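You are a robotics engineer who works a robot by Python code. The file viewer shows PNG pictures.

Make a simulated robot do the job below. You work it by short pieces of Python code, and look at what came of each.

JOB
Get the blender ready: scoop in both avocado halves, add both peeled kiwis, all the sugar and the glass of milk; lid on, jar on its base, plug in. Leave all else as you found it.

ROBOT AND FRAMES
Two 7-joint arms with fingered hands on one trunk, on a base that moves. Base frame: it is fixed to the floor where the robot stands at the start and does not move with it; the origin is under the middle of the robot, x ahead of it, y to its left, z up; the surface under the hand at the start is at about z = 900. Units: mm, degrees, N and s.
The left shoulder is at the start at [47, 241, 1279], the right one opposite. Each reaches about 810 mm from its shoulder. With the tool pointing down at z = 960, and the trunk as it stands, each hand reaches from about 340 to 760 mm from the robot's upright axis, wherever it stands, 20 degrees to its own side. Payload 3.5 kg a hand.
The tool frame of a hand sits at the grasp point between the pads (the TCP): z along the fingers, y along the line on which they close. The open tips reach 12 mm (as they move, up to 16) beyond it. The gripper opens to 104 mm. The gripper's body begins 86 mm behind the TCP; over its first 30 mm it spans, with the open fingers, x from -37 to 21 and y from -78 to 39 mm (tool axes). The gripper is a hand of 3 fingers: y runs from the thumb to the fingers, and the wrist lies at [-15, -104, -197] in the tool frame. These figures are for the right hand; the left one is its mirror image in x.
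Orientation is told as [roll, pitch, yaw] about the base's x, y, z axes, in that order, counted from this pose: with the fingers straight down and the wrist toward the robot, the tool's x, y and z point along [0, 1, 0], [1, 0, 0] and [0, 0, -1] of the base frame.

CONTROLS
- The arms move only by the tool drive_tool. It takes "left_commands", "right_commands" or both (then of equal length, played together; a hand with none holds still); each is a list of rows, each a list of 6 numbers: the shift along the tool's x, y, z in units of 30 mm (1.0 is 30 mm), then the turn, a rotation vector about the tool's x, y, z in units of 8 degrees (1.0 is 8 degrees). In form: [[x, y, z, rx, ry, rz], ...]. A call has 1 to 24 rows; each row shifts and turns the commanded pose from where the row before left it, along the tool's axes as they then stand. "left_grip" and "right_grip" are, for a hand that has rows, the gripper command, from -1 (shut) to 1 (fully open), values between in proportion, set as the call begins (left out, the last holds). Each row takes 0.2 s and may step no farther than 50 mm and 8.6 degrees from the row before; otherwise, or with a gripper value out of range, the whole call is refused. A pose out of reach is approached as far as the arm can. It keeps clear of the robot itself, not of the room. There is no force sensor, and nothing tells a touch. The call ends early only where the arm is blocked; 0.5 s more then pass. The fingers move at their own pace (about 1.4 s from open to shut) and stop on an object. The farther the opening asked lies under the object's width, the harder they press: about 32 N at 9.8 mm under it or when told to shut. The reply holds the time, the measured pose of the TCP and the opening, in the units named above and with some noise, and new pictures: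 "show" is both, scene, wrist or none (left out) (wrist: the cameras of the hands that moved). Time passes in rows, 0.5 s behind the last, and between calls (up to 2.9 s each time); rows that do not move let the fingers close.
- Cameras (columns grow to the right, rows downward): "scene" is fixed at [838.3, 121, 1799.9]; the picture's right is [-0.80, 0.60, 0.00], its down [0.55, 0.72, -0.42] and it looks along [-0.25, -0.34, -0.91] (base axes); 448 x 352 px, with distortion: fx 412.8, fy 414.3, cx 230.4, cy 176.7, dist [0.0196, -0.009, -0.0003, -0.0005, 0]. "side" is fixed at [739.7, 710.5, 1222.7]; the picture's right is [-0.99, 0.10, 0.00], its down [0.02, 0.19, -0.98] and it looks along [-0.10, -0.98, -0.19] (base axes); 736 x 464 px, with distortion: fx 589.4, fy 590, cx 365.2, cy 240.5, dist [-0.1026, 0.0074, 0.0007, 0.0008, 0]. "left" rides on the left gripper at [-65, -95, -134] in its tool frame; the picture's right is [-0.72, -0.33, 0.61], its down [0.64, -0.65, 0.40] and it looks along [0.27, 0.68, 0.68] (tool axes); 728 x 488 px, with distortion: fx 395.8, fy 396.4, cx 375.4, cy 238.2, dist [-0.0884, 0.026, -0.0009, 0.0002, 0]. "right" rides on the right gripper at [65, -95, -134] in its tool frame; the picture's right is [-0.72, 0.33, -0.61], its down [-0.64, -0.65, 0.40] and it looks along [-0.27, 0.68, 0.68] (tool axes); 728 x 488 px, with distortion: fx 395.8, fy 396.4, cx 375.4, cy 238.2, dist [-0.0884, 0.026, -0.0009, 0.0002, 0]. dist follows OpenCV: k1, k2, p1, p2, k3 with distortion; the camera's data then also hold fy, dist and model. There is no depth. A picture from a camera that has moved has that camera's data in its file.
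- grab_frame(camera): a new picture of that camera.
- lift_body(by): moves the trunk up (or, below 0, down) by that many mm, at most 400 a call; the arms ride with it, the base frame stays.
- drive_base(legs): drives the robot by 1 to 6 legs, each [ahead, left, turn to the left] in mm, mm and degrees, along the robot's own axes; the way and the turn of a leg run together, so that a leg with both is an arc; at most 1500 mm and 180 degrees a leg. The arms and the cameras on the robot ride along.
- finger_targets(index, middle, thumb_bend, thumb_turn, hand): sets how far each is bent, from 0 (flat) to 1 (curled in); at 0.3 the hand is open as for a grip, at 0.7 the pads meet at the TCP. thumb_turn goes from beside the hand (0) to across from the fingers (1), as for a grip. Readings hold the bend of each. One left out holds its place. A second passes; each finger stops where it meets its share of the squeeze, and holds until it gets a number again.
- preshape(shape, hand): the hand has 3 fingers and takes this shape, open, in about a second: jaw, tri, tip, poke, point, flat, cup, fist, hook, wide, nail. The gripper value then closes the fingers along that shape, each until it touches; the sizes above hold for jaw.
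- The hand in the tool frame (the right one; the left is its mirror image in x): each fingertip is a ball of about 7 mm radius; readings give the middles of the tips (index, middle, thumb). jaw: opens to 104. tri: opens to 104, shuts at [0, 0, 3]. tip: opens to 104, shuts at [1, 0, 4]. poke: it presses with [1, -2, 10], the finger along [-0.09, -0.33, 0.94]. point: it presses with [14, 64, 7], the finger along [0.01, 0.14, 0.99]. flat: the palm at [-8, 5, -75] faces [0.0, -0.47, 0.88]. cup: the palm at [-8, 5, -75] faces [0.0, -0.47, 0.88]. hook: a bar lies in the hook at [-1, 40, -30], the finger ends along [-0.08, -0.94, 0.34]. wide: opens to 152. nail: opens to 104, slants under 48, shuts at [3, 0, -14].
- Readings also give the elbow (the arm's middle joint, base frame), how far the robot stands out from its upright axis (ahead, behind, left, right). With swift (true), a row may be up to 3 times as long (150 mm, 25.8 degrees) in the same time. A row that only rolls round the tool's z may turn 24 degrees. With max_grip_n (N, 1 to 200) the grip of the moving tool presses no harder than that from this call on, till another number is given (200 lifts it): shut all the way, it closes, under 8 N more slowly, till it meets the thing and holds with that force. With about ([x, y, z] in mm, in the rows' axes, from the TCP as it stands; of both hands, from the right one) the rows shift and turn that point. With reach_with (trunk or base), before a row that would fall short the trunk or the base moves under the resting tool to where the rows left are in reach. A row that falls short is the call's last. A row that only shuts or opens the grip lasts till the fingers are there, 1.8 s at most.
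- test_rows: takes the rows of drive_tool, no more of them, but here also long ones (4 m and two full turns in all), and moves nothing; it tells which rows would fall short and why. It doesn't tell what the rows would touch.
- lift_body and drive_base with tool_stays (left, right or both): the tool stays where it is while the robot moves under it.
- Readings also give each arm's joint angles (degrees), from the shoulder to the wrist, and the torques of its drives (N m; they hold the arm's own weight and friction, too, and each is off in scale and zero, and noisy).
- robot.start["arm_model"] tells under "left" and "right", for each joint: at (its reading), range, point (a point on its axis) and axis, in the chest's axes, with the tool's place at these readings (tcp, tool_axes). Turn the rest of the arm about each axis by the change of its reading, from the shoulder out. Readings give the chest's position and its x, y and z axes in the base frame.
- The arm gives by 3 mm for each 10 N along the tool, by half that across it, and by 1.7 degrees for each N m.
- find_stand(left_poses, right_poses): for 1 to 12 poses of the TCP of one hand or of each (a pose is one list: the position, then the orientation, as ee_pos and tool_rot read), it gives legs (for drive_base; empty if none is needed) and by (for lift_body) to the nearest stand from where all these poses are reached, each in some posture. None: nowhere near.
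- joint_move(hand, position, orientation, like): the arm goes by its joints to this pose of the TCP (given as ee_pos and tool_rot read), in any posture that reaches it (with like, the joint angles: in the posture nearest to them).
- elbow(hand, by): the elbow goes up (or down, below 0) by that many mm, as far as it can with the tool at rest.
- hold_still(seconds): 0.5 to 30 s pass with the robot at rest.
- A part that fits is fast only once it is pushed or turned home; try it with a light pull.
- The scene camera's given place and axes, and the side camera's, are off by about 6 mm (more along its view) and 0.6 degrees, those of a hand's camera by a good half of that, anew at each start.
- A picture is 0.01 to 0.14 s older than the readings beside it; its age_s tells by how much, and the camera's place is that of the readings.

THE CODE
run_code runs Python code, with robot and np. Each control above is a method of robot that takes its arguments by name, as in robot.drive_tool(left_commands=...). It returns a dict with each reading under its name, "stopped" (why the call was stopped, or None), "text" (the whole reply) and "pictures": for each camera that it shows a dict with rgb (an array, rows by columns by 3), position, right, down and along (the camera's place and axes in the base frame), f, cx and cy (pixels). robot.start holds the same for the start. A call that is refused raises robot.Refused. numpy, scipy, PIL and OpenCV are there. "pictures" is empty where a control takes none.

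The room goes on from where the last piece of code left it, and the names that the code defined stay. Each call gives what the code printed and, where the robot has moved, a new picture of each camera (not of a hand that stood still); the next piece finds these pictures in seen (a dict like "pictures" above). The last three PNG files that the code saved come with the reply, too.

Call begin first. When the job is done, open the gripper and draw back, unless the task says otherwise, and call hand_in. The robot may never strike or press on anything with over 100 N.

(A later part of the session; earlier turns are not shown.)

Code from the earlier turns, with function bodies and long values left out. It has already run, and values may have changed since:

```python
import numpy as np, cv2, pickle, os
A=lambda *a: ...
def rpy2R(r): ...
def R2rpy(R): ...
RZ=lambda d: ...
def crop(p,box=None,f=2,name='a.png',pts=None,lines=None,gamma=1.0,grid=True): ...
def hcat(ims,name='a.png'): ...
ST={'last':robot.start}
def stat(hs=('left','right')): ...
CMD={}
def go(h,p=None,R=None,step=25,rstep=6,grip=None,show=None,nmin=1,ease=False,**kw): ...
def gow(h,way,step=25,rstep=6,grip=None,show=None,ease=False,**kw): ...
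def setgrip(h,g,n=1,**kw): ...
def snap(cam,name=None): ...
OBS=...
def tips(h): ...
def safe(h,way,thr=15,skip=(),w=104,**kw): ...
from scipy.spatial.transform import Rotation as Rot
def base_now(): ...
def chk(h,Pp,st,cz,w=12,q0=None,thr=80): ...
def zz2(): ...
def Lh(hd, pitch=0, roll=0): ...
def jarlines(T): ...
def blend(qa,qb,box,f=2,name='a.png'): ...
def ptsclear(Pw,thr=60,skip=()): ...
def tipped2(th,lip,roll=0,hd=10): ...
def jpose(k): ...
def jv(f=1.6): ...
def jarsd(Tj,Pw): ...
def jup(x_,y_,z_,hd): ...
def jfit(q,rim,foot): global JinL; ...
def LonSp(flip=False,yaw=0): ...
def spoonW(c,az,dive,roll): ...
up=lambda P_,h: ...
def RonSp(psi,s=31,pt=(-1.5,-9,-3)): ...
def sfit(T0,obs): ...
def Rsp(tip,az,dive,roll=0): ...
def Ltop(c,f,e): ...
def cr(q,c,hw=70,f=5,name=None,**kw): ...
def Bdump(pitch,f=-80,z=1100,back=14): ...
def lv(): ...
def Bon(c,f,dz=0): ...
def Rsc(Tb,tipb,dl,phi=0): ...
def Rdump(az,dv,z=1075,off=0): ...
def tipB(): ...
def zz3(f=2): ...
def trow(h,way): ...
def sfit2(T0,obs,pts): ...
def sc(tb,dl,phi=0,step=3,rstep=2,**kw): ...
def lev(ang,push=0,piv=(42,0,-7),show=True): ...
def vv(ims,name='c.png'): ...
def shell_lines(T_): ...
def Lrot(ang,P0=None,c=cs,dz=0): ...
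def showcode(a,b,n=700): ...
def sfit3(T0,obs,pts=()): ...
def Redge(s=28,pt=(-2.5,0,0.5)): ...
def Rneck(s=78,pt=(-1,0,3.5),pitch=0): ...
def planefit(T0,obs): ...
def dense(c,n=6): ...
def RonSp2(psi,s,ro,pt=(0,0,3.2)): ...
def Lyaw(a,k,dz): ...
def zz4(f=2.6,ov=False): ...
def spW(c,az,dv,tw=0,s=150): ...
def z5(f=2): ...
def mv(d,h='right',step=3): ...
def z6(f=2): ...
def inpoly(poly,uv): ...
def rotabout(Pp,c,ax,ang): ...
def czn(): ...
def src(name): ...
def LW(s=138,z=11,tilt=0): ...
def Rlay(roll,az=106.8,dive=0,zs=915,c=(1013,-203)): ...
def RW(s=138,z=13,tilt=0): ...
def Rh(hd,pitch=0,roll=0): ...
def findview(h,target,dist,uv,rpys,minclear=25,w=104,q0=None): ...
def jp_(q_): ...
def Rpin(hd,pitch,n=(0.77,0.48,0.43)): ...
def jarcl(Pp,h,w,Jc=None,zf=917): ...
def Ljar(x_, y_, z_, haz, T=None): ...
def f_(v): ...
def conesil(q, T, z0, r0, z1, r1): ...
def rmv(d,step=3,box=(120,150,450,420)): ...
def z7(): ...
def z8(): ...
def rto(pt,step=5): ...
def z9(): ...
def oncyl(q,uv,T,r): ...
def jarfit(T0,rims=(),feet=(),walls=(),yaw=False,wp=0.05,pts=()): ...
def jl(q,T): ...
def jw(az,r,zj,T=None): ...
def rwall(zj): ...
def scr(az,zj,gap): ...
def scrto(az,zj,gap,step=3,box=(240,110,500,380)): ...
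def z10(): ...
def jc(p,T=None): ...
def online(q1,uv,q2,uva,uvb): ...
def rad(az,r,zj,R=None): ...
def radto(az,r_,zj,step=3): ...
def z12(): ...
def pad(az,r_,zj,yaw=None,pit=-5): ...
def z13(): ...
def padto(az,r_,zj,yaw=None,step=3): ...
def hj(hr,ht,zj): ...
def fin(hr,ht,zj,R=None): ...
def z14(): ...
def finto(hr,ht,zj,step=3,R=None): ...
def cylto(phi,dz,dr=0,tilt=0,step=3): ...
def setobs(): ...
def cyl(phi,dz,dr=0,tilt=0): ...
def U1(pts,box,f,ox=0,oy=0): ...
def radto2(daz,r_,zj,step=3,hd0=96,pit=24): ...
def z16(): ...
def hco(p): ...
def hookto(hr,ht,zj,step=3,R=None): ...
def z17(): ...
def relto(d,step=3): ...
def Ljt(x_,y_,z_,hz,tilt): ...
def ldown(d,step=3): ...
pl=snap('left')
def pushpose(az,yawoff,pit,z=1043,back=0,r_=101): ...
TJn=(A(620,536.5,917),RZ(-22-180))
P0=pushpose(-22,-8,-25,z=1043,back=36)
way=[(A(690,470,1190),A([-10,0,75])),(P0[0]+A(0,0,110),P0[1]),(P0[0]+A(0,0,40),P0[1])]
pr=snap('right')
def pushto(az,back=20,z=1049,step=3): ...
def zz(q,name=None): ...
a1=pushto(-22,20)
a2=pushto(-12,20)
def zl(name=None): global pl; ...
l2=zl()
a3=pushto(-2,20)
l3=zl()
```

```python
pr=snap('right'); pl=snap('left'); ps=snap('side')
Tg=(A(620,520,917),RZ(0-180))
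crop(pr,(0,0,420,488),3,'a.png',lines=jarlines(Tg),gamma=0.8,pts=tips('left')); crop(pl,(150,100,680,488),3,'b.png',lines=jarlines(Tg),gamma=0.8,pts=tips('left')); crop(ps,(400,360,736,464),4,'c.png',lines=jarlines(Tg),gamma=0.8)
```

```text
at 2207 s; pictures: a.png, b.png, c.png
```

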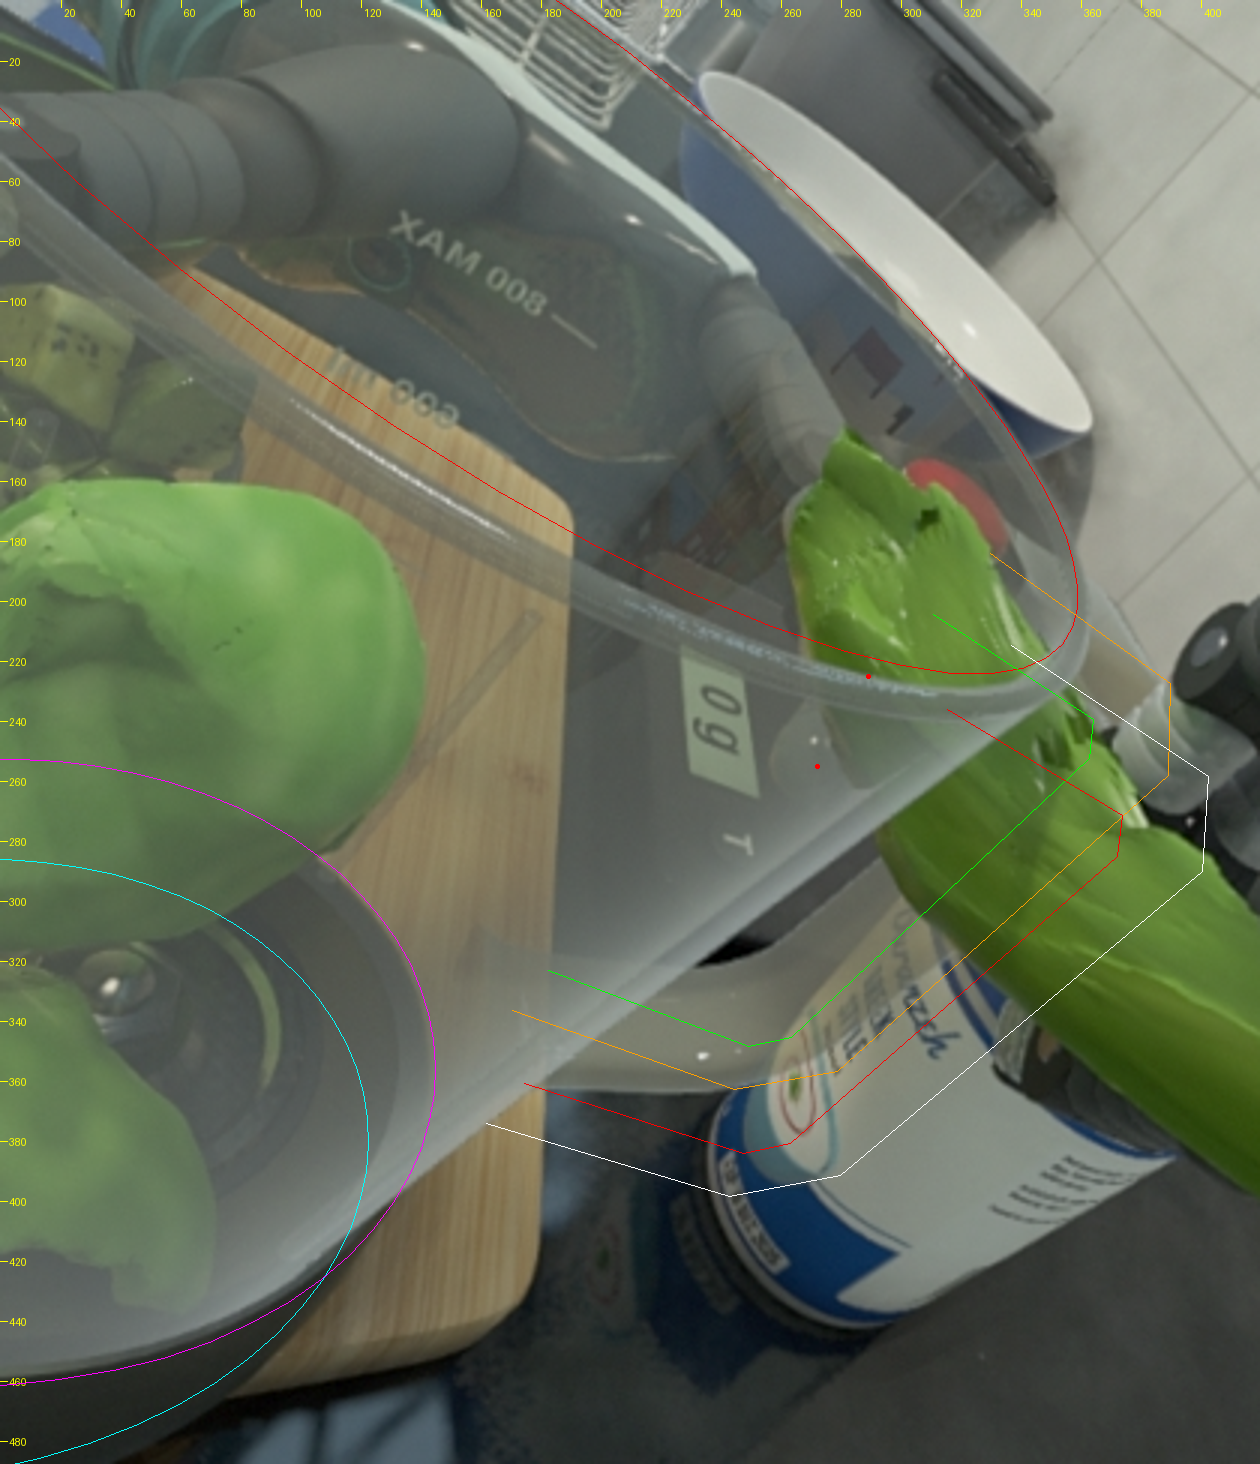

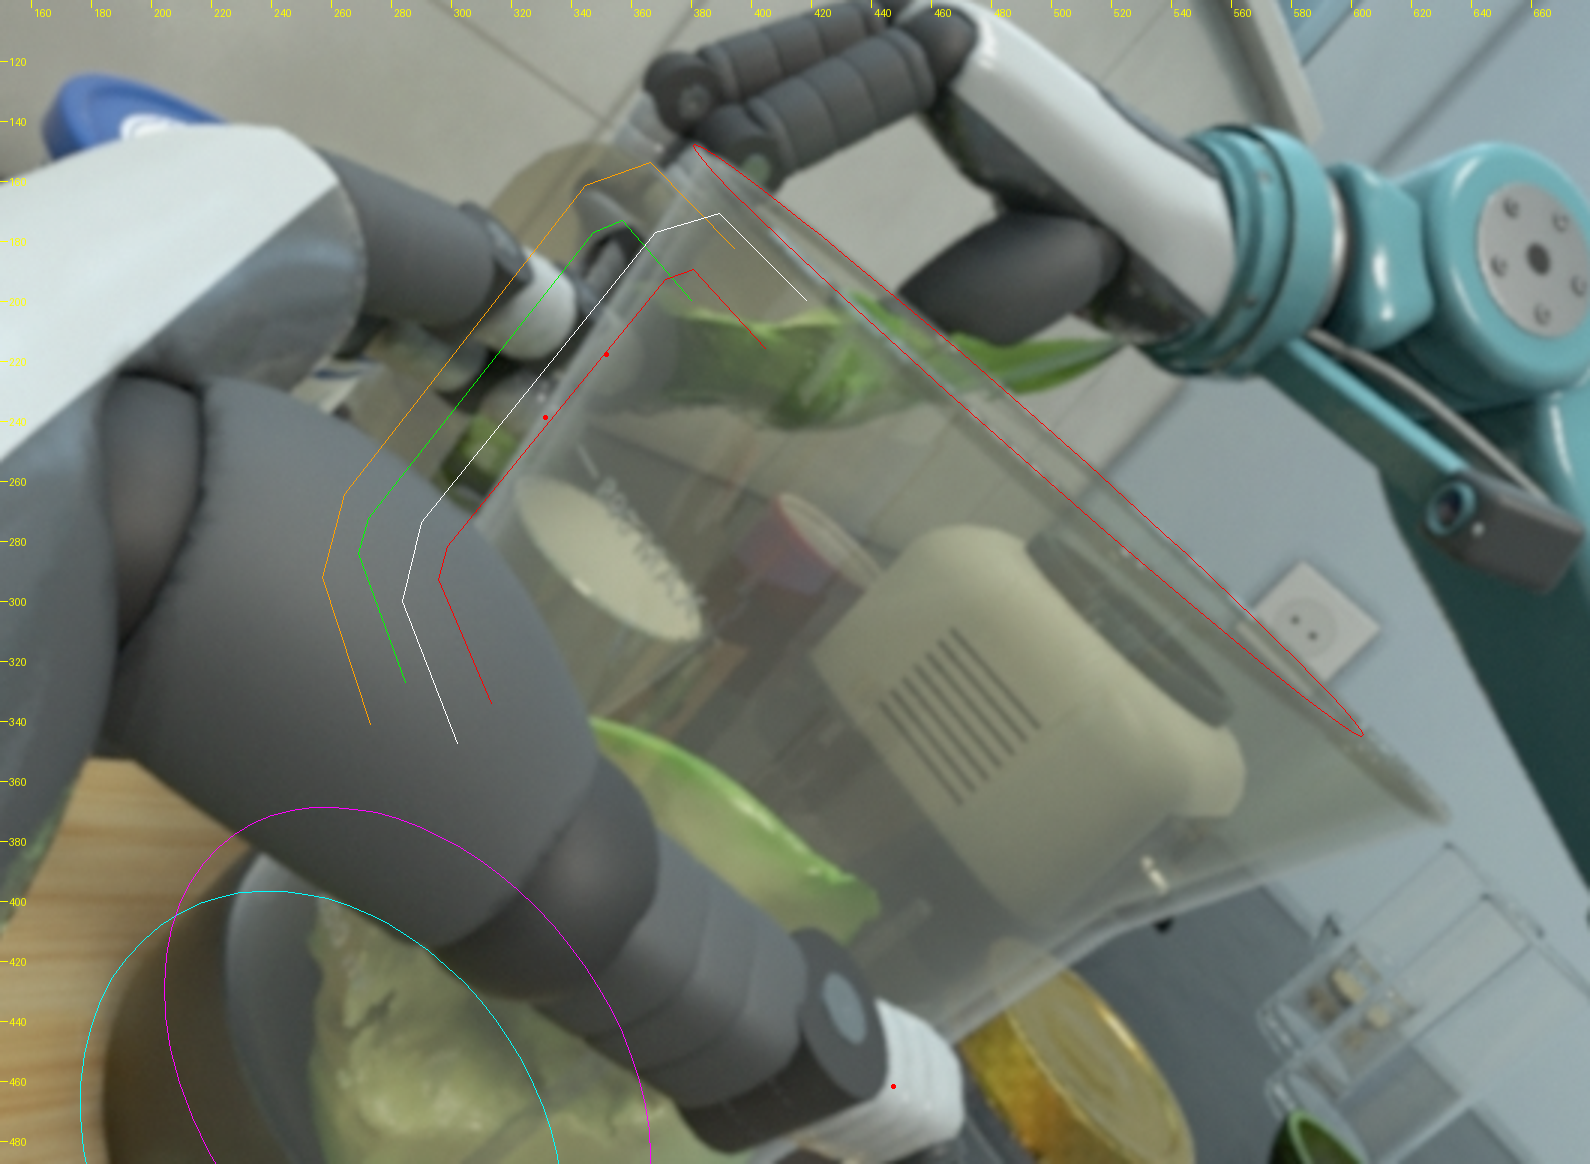

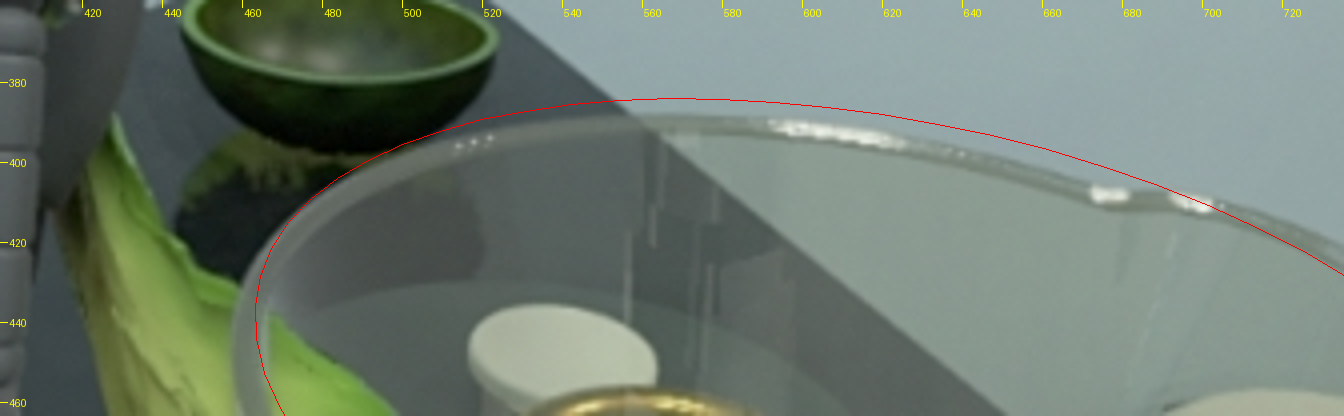

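```python
TJn=(A(620,519,917),RZ(10-180)); c0=A(620,519,0)
print([jc(t,TJn) for t in tips('left')]); print(src('rotabout'))
setgrip('left',131/76-1,4,max_grip_n=200)
print([jc(t,TJn) for t in tips('left')])
Pc=CMD['left']; piv=A(684,535,1040)
def rotz(P_,c,ang): return (c+RZ(ang)@(P_[0]-c),RZ(ang)@P_[1])
way=[rotz(Pc,piv,a) for a in (5,10,15,20)]
way[-1]=(way[-1][0]+A(-3,0,0),way[-1][1])
for w_ in way: print(w_[0].round(),[jc(w_[0]+w_[1]@A(t),TJn) for t in ST['last']['left_fingertips']])
print(chk('left',way[-1],base_now(),czn(),w=131,thr=30)); print(trow('left',way))
```

```text
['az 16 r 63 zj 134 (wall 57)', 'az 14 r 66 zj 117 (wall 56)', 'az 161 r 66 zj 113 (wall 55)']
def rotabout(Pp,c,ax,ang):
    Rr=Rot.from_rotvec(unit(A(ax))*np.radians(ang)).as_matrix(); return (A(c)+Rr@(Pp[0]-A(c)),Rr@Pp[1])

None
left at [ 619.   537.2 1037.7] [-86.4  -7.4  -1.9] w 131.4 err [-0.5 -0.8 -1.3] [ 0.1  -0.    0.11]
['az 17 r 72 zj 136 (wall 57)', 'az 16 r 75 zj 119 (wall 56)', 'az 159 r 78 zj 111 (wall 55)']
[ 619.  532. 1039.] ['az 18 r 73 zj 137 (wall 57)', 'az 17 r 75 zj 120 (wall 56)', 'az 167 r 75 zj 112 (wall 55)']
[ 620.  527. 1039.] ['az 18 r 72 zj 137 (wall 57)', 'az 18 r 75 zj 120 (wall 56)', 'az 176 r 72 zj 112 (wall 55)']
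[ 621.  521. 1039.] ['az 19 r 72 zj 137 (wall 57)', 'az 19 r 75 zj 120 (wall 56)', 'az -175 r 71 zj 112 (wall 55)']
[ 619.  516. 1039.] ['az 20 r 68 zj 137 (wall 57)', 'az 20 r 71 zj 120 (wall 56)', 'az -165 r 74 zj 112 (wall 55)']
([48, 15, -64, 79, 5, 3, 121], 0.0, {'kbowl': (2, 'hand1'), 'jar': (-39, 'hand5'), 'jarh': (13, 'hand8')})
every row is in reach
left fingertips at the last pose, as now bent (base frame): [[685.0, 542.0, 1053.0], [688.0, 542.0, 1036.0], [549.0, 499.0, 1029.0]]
at 2209 s; pictures: scene, left, side
```

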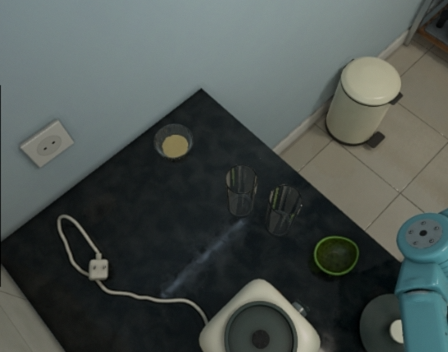

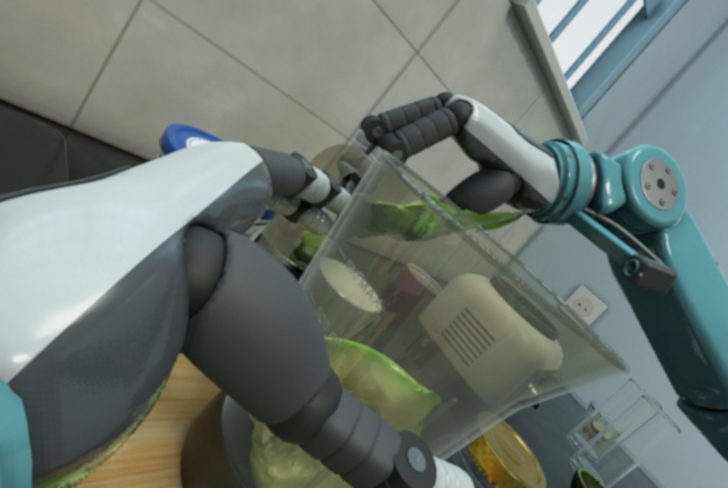

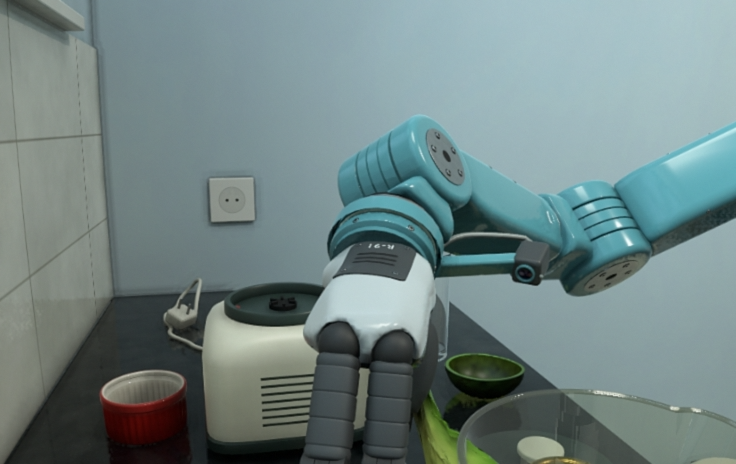

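```python
way2=[]
for i,w_ in enumerate(way):
    k=min(1,(i+1)/2); hd_=-92+5*(i+1)
    Rn=Lh(hd_,4,0); 
    if k<1: Rn=Rot.from_matrix(np.array([w_[1],Rn])).mean().as_matrix()
    way2.append((w_[0]+A(0,0,8*k),Rn))
way2[-1]=(A(621,514,1047),way2[-1][1])
for w_ in way2: print(w_[0].round(),R2rpy(w_[1]).round(),[jc(w_[0]+w_[1]@A(t),TJn) for t in ST['last']['left_fingertips']])
print(chk('left',way2[-1],base_now(),czn(),w=131,thr=30)); t_=trow('left',way2); print(t_)
if 'every row' in t_:
    gow('left',way2,step=3,rstep=2); stat('left'); print(ST['last']['left_joint torques'])
    pl=snap('left'); pr=snap('right')
    crop(pl,(150,100,680,488),2,'b.png',lines=jarlines(TJn),gamma=0.8,pts=tips('left'))
```

```text
[ 619.  532. 1043.] [-86.  -4.   3.] ['az 18 r 73 zj 137 (wall 57)', 'az 17 r 75 zj 120 (wall 56)', 'az 167 r 75 zj 121 (wall 56)']
[ 620.  527. 1047.] [-86.   0.   8.] ['az 18 r 74 zj 136 (wall 57)', 'az 18 r 74 zj 119 (wall 56)', 'az 176 r 73 zj 130 (wall 57)']
[ 621.  521. 1047.] [-86.   0.  13.] ['az 19 r 73 zj 136 (wall 57)', 'az 19 r 74 zj 119 (wall 56)', 'az -174 r 72 zj 130 (wall 57)']
[ 621.  514. 1047.] [-86.   0.  18.] ['az 18 r 71 zj 136 (wall 57)', 'az 18 r 71 zj 119 (wall 56)', 'az -164 r 73 zj 130 (wall 57)']
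([53, 17, -69, 83, 7, -4, 131], 0.1, {'kbowl': (20, 'hand1'), 'jar': (-40, 'hand5'), 'jarh': (10, 'hand8')})
every row is in reach
left fingertips at the last pose, as now bent (base frame): [[688.0, 541.0, 1052.0], [689.0, 540.0, 1035.0], [550.0, 497.0, 1046.0]]
left at [ 621.7  513.9 1045.1] [-85.9  -0.1  18.1] w 130.2 err [ 0.7 -0.1 -1.9] [ 0.13 -0.06  0.1 ]
left [621.7, 513.9, 1045.1] [-85.9, -0.1, 18.1] w 130.2 q [53.4, 17.1, -69.5, 82.4, 4.4, -4.3, 133.2] elb [227.2, 825.0, 1066.8]
t 2212.0 base [68.9, 440.2, 20.3] chest [99.3, 452.5, 1258.0]
[12.61, -1.98, 5.58, 4.42, -0.16, 0.86, -0.15]
at 2212 s; pictures: scene, left, side, b.png
```

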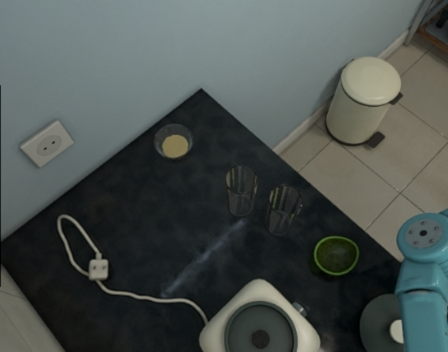

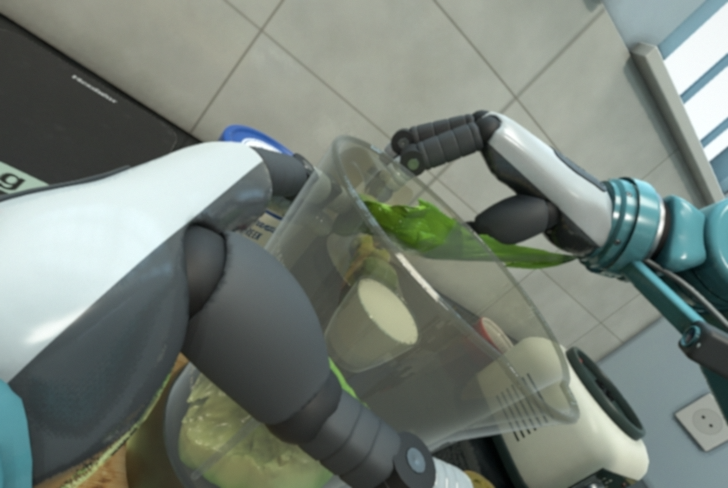

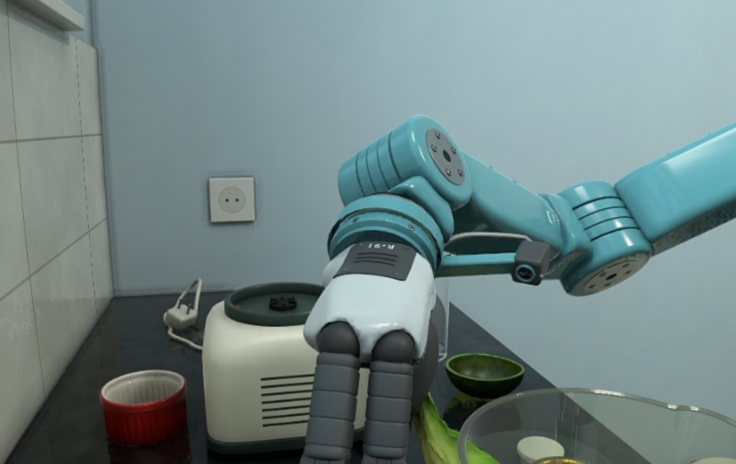

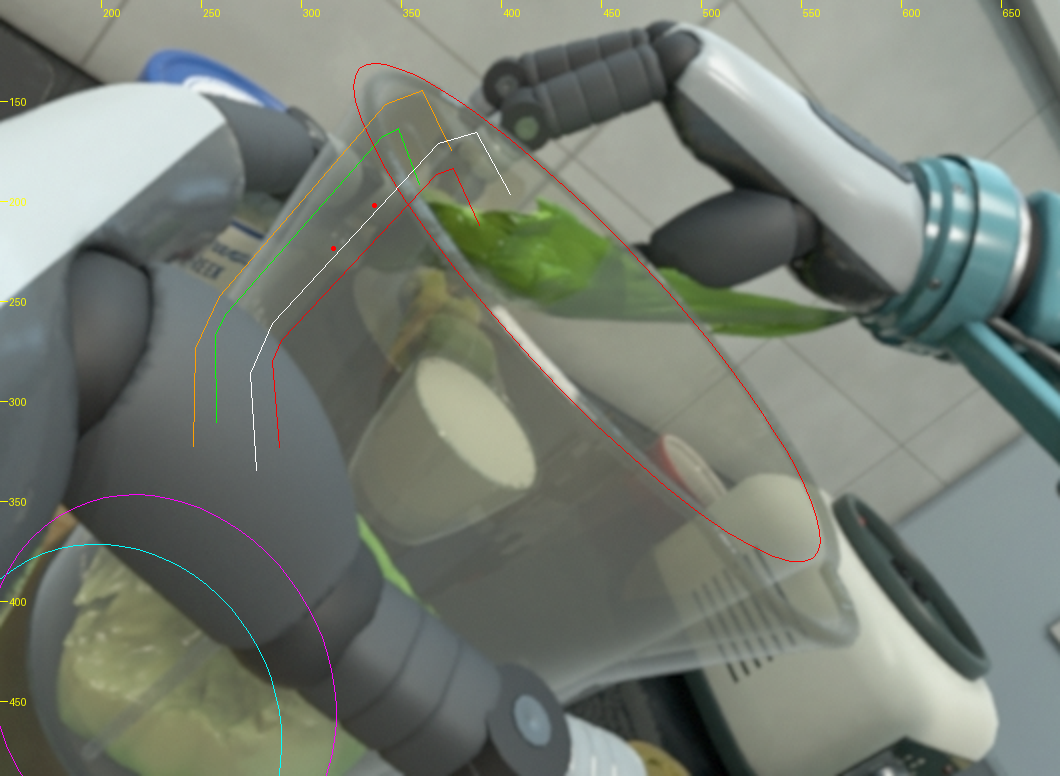

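```python
setgrip('left',-1,6,max_grip_n=16); r=ST['last']; print(r['left_gripper_width'],r['left_fingertips'],r['left_joint torques'],r['right_joint torques'])
print([jc(t,TJn) for t in tips('left')])
PL0=CMD['left']
def lturn(a,dp=(0,0,0)):
    P_=rotz(PL0,A(620,519,0),-a); go('left',P_[0]+A(dp),P_[1],step=2,rstep=1.5); r=ST['last']
    print('  L',r['left_joint torques'],'R',r['right_joint torques'],'Rpos',r['right_ee_pos'],r['left_fingertips'],r['right_fingertips'][:2])
    print('  ',[jc(t,TJn) for t in tips('left')])
    q=snap('left'); q2=snap('right')
    return crop(q,(250,100,500,330),3,None,gamma=0.8,lines=jarlines(TJn)[:1],pts=tips('left')),crop(q2,(200,120,450,350),3,None,gamma=0.8,lines=jarlines(TJn)[:1],pts=tips('left'))
i0=lturn(0); i1=lturn(12)
hcat([i0[0],i1[0]],'a.png'); hcat([i0[1],i1[1]],'b.png')
```

```text
left at [ 622.   516.9 1044.2] [-85.9  -0.1  18.7] w 107.8 err [ 1.   2.9 -2.8] [ 0.13 -0.06  0.7 ]
107.8 [[-6.6, 64.3, -0.1], [11.1, 57.6, 4.0], [0.3, -65.5, -0.8]] [13.38, -4.54, 5.31, 5.52, -0.14, 1.1, -0.12] [13.65, 1.0, 3.14, 4.97, 1.07, 0.64, 0.09]
['az 16 r 66 zj 134 (wall 57)', 'az 13 r 59 zj 116 (wall 55)', 'az -160 r 64 zj 127 (wall 56)']
left at [ 622.1  516.9 1044.3] [-85.9  -0.1  18.7] w 107.7 err [ 1.1  2.9 -2.7] [ 0.13 -0.06  0.7 ]
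  L [13.46, -3.81, 4.91, 5.48, -0.09, 1.18, -0.15] R [14.01, 0.29, 3.04, 4.33, 1.05, 0.8, 0.07] Rpos [719.8, 499.9, 1049.1] [[-6.6, 64.3, -0.1], [11.1, 56.1, 4.5], [0.3, -65.5, -0.8]] [[7.8, 10.5, 3.2], [-8.4, 11.3, 4.5]]
   ['az 16 r 66 zj 134 (wall 57)', 'az 12 r 58 zj 116 (wall 55)', 'az -160 r 64 zj 127 (wall 56)']
left at [ 623.7  523.1 1044.1] [-85.9   0.    8.9] w 107.5 err [ 3.76  9.2  -2.9 ] [0.1  0.01 2.9 ]
  L [13.88, -10.31, 3.17, 7.14, -0.37, 2.03, -0.28] R [14.02, -5.19, 1.5, 7.69, 2.52, 0.88, 0.28] Rpos [722.5, 497.1, 1049.5] [[-6.6, 64.3, -0.1], [11.3, 55.5, 2.7], [-2.0, -64.8, -0.7]] [[8.5, 8.0, 2.9], [-8.4, 11.3, 4.5]]
   ['az 11 r 69 zj 134 (wall 57)', 'az 10 r 60 zj 116 (wall 55)', 'az -175 r 61 zj 129 (wall 57)']
at 2217 s; pictures: scene, right, left, side, a.png, b.png
```

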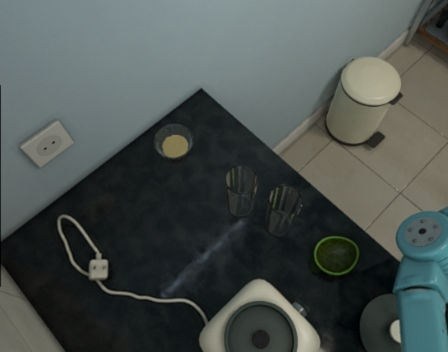

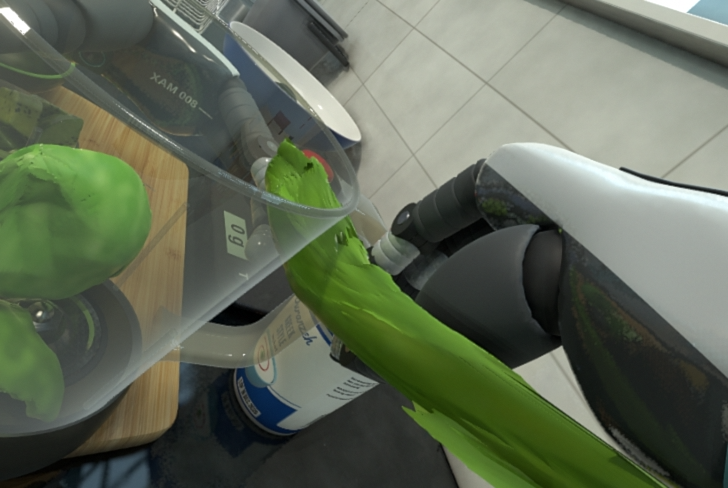

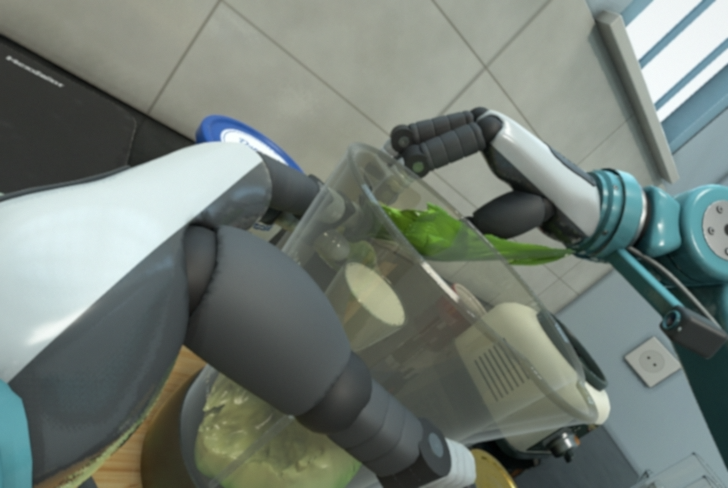

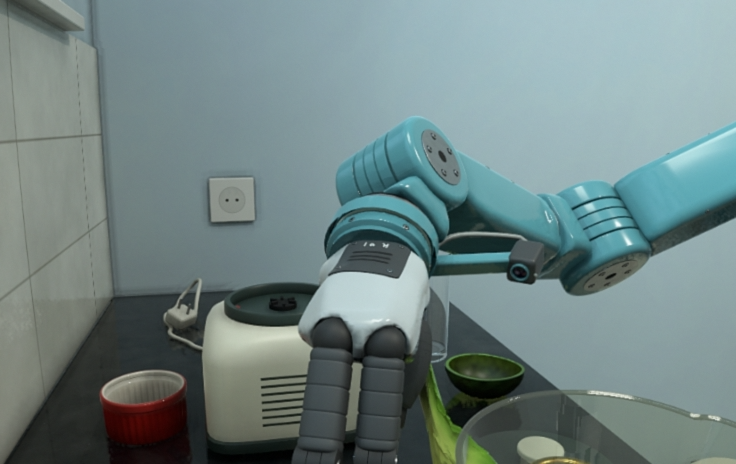

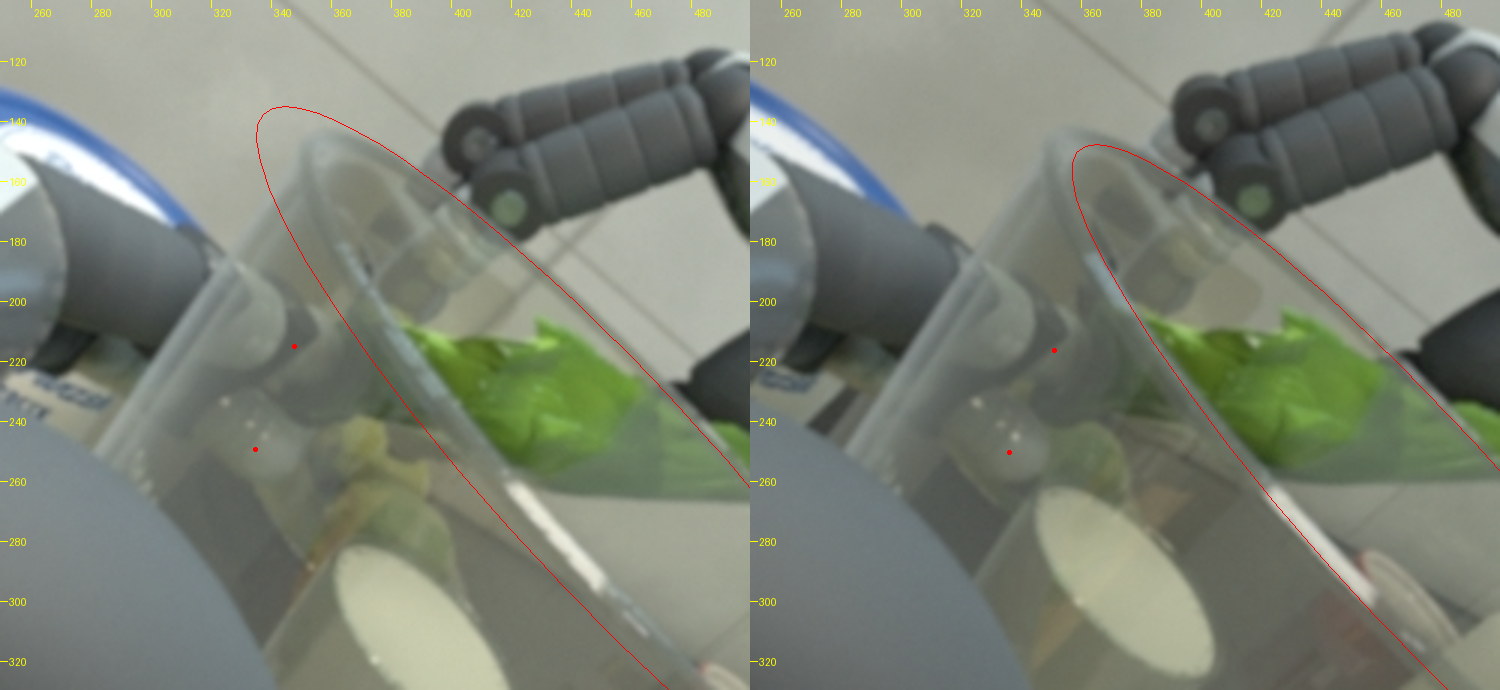

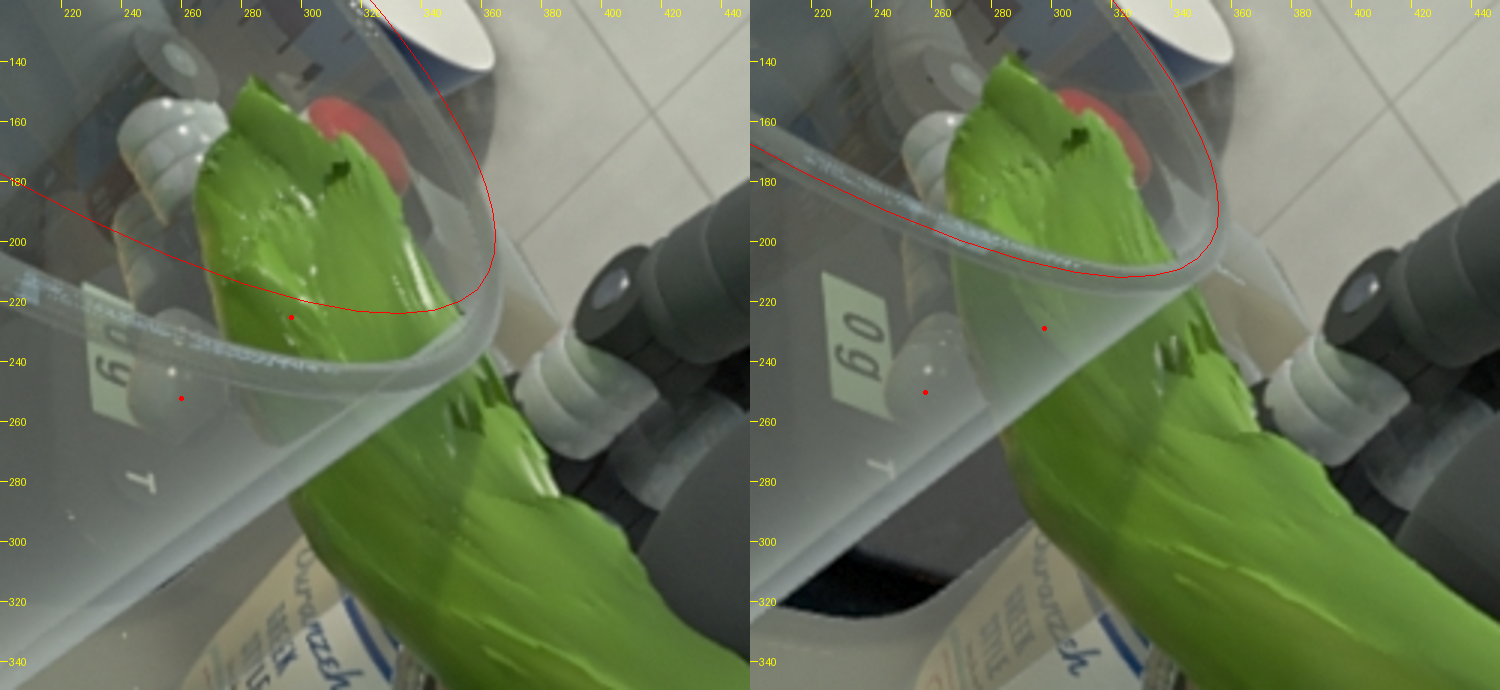

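```python
i2=lturn(16,(-1,-5,1)); i3=lturn(20,(-2,-9,2))
hcat([i2[0],i3[0]],'a.png'); hcat([i2[1],i3[1]],'b.png')
```

```text
!! off [ 6.02 14.08 -5.  ] [ 0.11 -0.19  4.  ]
i
right_bend: [0.68, 0.67, 0.66, 1.0]
right_fingertips: [[8.5, 8.5, 4.0], [-8.4, 11.3, 4.5], [0.4, -11.9, 3.6]]
right_joint angles: [55.9, 33.5, -33.2, 77.3, 82.1, -55.2, -35.0]
right_joint torques: [13.65, -7.24, 0.99, 8.1, 2.88, 1.04, 0.28]
right_elbow: [457.4, 163.2, 1109.1]
left joints allow a turn about the tool's z of: [40.0, -30.0]
trunk travel left (down, up): [-351.0, 403.0]
robot x, y, heading: [68.9, 440.2, 20.3]
stands out: [668.0, 240.0, 370.0, 468.0]
chest position: [99.4, 453.2, 1257.9]
chest axes: [[0.9353, 0.3423, -0.0901], [-0.3437, 0.9391, -0.0001], [0.0845, 0.0311, 0.9959]]
  L [13.69, -13.7, 3.68, 10.01, -0.59, 2.99, -0.3] R [13.65, -7.24, 0.99, 8.1, 2.88, 1.04, 0.28] Rpos [723.4, 495.1, 1048.3] [[-5.5, 64.3, 0.3], [11.3, 55.5, 2.7], [-1.0, -65.0, -0.8]] [[8.5, 8.5, 4.0], [-8.4, 11.3, 4.5]]
   ['az 8 r 69 zj 132 (wall 57)', 'az 8 r 61 zj 115 (wall 55)', 'az -178 r 60 zj 127 (wall 56)']
!! off [ -5.03 -15.16   2.3 ] [-0.07  0.51 -3.2 ]
ri
right_bend: [0.49, 0.67, 0.66, 1.0]
right_fingertips: [[13.0, 30.7, 5.4], [-8.4, 11.3, 4.5], [0.4, -11.9, 3.6]]
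right_joint angles: [56.2, 32.8, -33.9, 77.4, 81.6, -55.2, -34.6]
right_joint torques: [14.37, 2.71, 3.75, 3.5, 0.4, 0.73, 0.11]
right_elbow: [457.7, 169.4, 1110.3]
left joints allow a turn about the tool's z of: [30.0, -20.0]
trunk travel left (down, up): [-351.0, 403.0]
robot x, y, heading: [68.9, 440.2, 20.3]
stands out: [668.0, 240.0, 339.0, 465.0]
chest position: [99.3, 452.2, 1257.9]
chest axes: [[0.9352, 0.3423, -0.0904], [-0.3437, 0.9391, 0.0002], [0.0849, 0.0309, 0.9959]]
  L [16.91, -2.37, 6.72, 2.48, 0.71, 1.05, 0.01] R [14.37, 2.71, 3.75, 3.5, 0.4, 0.73, 0.11] Rpos [718.8, 502.2, 1047.4] [[-3.3, 51.3, 4.8], [11.9, 51.4, 4.2], [1.1, -58.0, 1.1]] [[13.0, 30.7, 5.4], [-8.4, 11.3, 4.5]]
   ['az -42 r 58 zj 137 (wall 57)', 'az -41 r 57 zj 122 (wall 56)', 'az -159 r 70 zj 134 (wall 57)']
at 2221 s; pictures: scene, right, left, side, a.png, b.png
```

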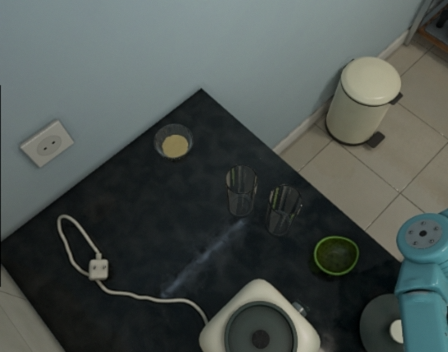

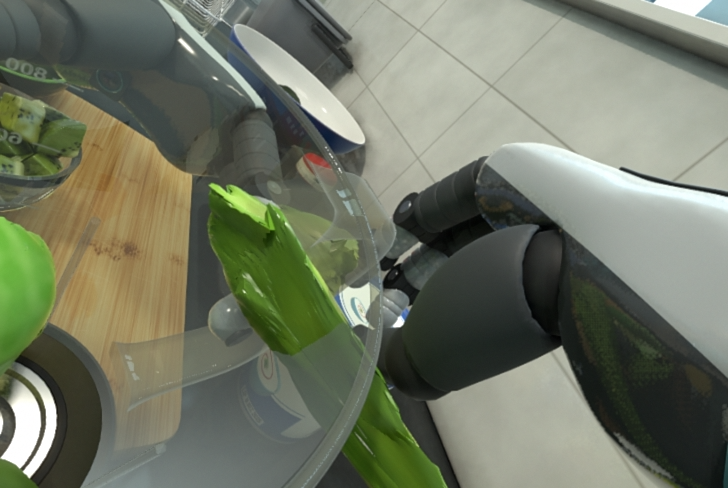

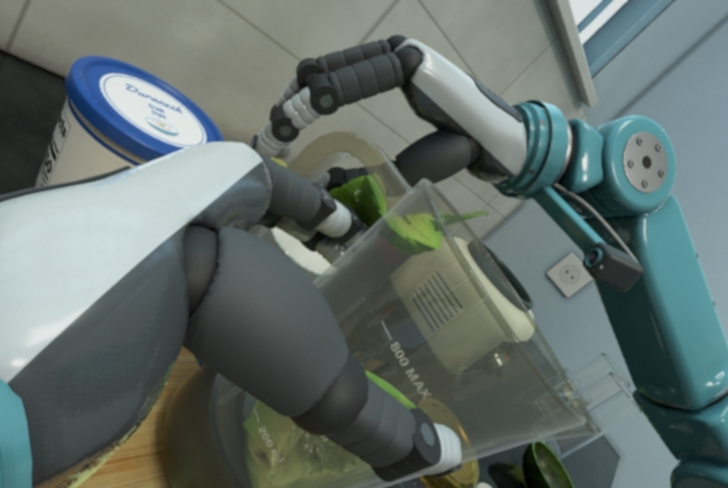

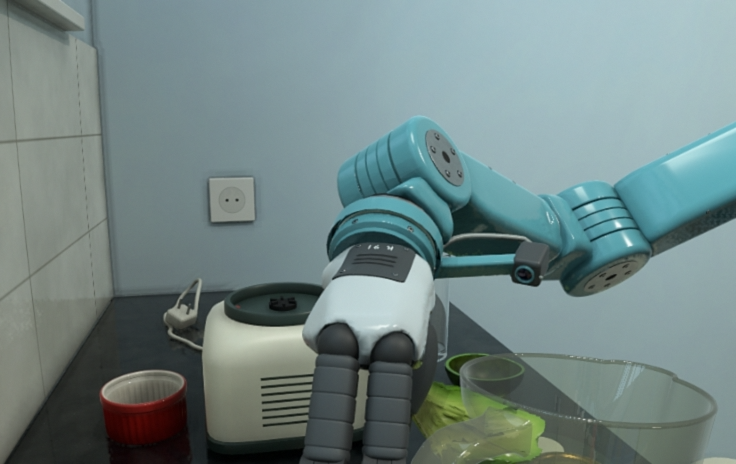

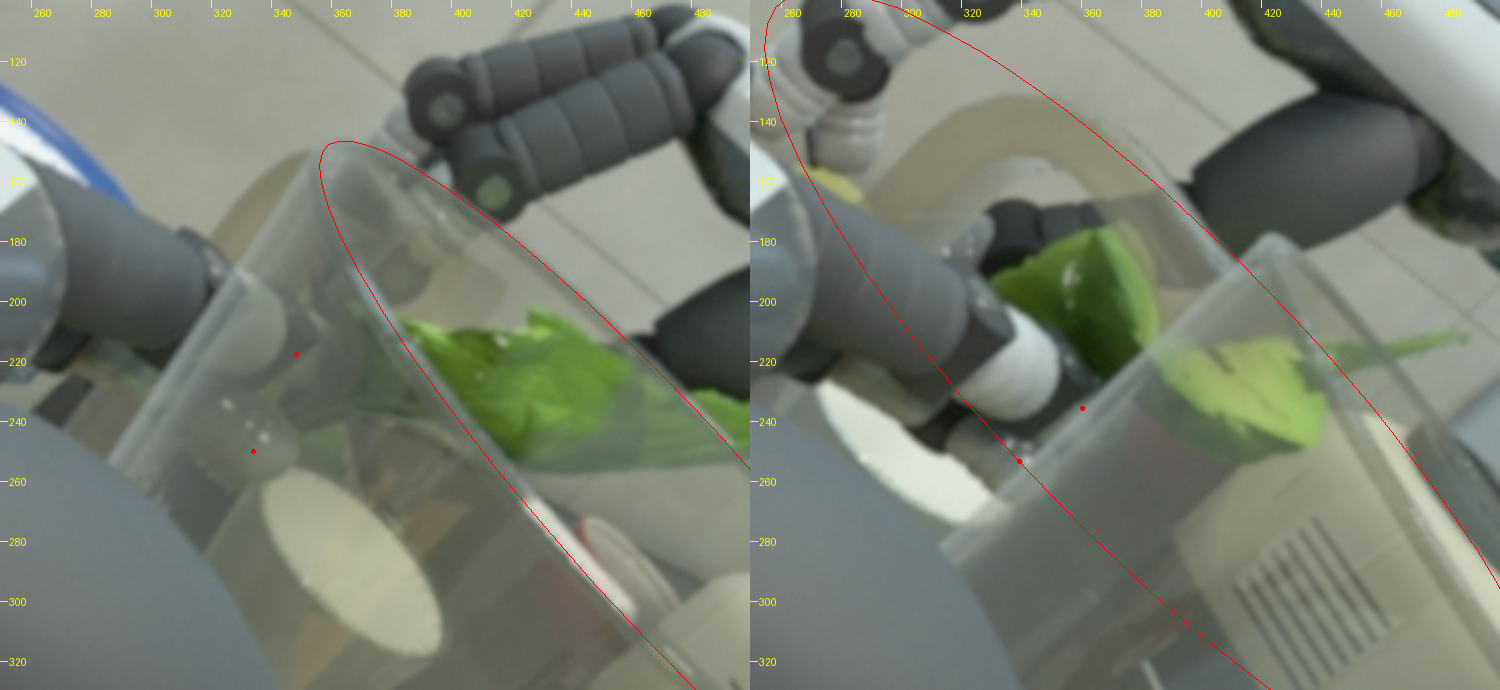

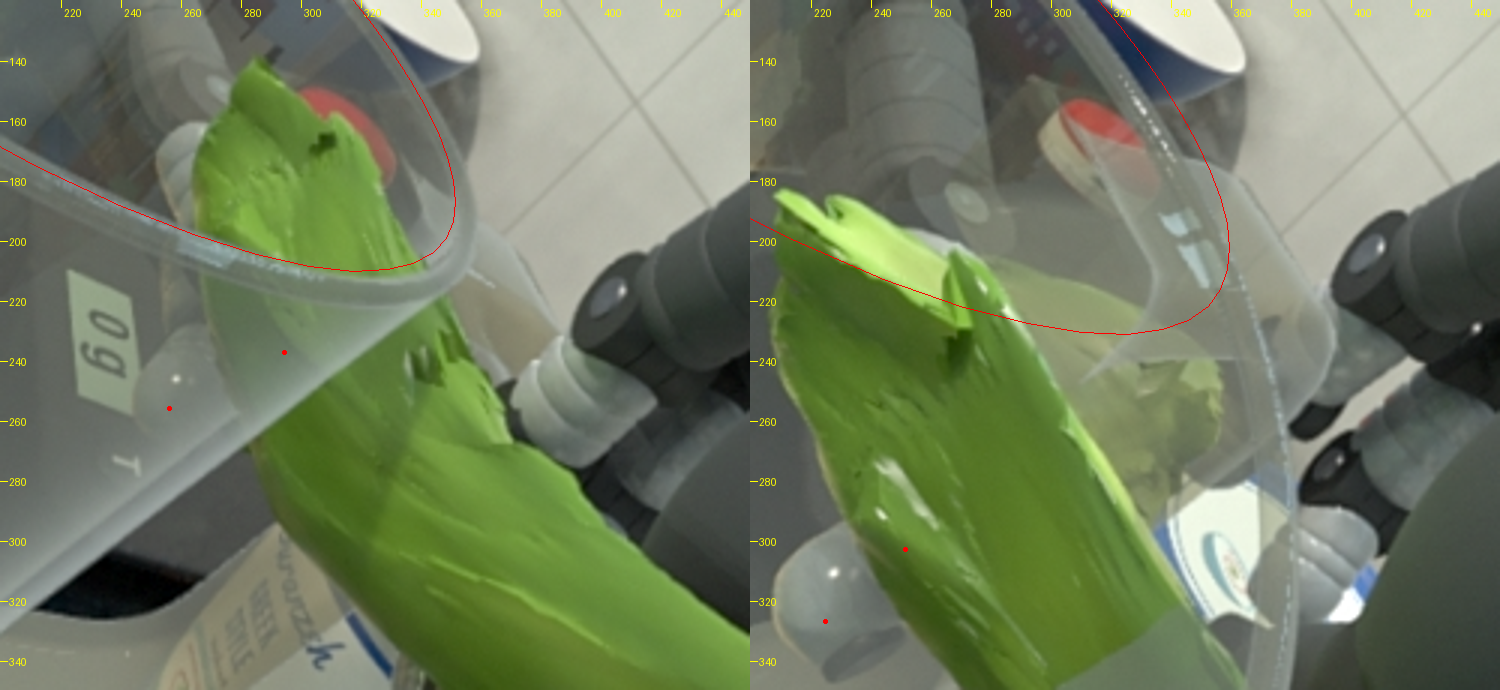

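```python
stat(); print(CMD['left'][0],R2rpy(CMD['left'][1]),CMD['right'][0])
pr=snap('right'); pl=snap('left'); ps=snap('side'); pc=snap('scene')
crop(pr,None,2,'a.png',gamma=0.8,pts=tips('left')); crop(pl,None,2,'b.png',gamma=0.8,pts=tips('left')); crop(ps,(400,320,736,464),4,'c.png',gamma=0.8)
```

```text
left [612.2, 489.8, 1051.3] [-86.1, 0.5, -5.2] w 103.6 q [73.1, 11.3, -93.4, 59.7, 9.3, 29.8, 148.5] elb [288.3, 809.2, 1143.9]
right [718.8, 502.2, 1047.4] [0.2, -25.0, 70.7] w 11.6 q [56.2, 32.8, -33.9, 77.4, 81.6, -55.2, -34.6] elb [457.7, 169.4, 1110.3]
t 2221.1 base [68.9, 440.2, 20.3] chest [99.3, 452.2, 1257.9]
[ 612.2  489.8 1051.3] [-86.1   0.5  -5.2] [ 717.86  501.99 1049.  ]
at 2221 s; pictures: a.png, b.png, c.png
```

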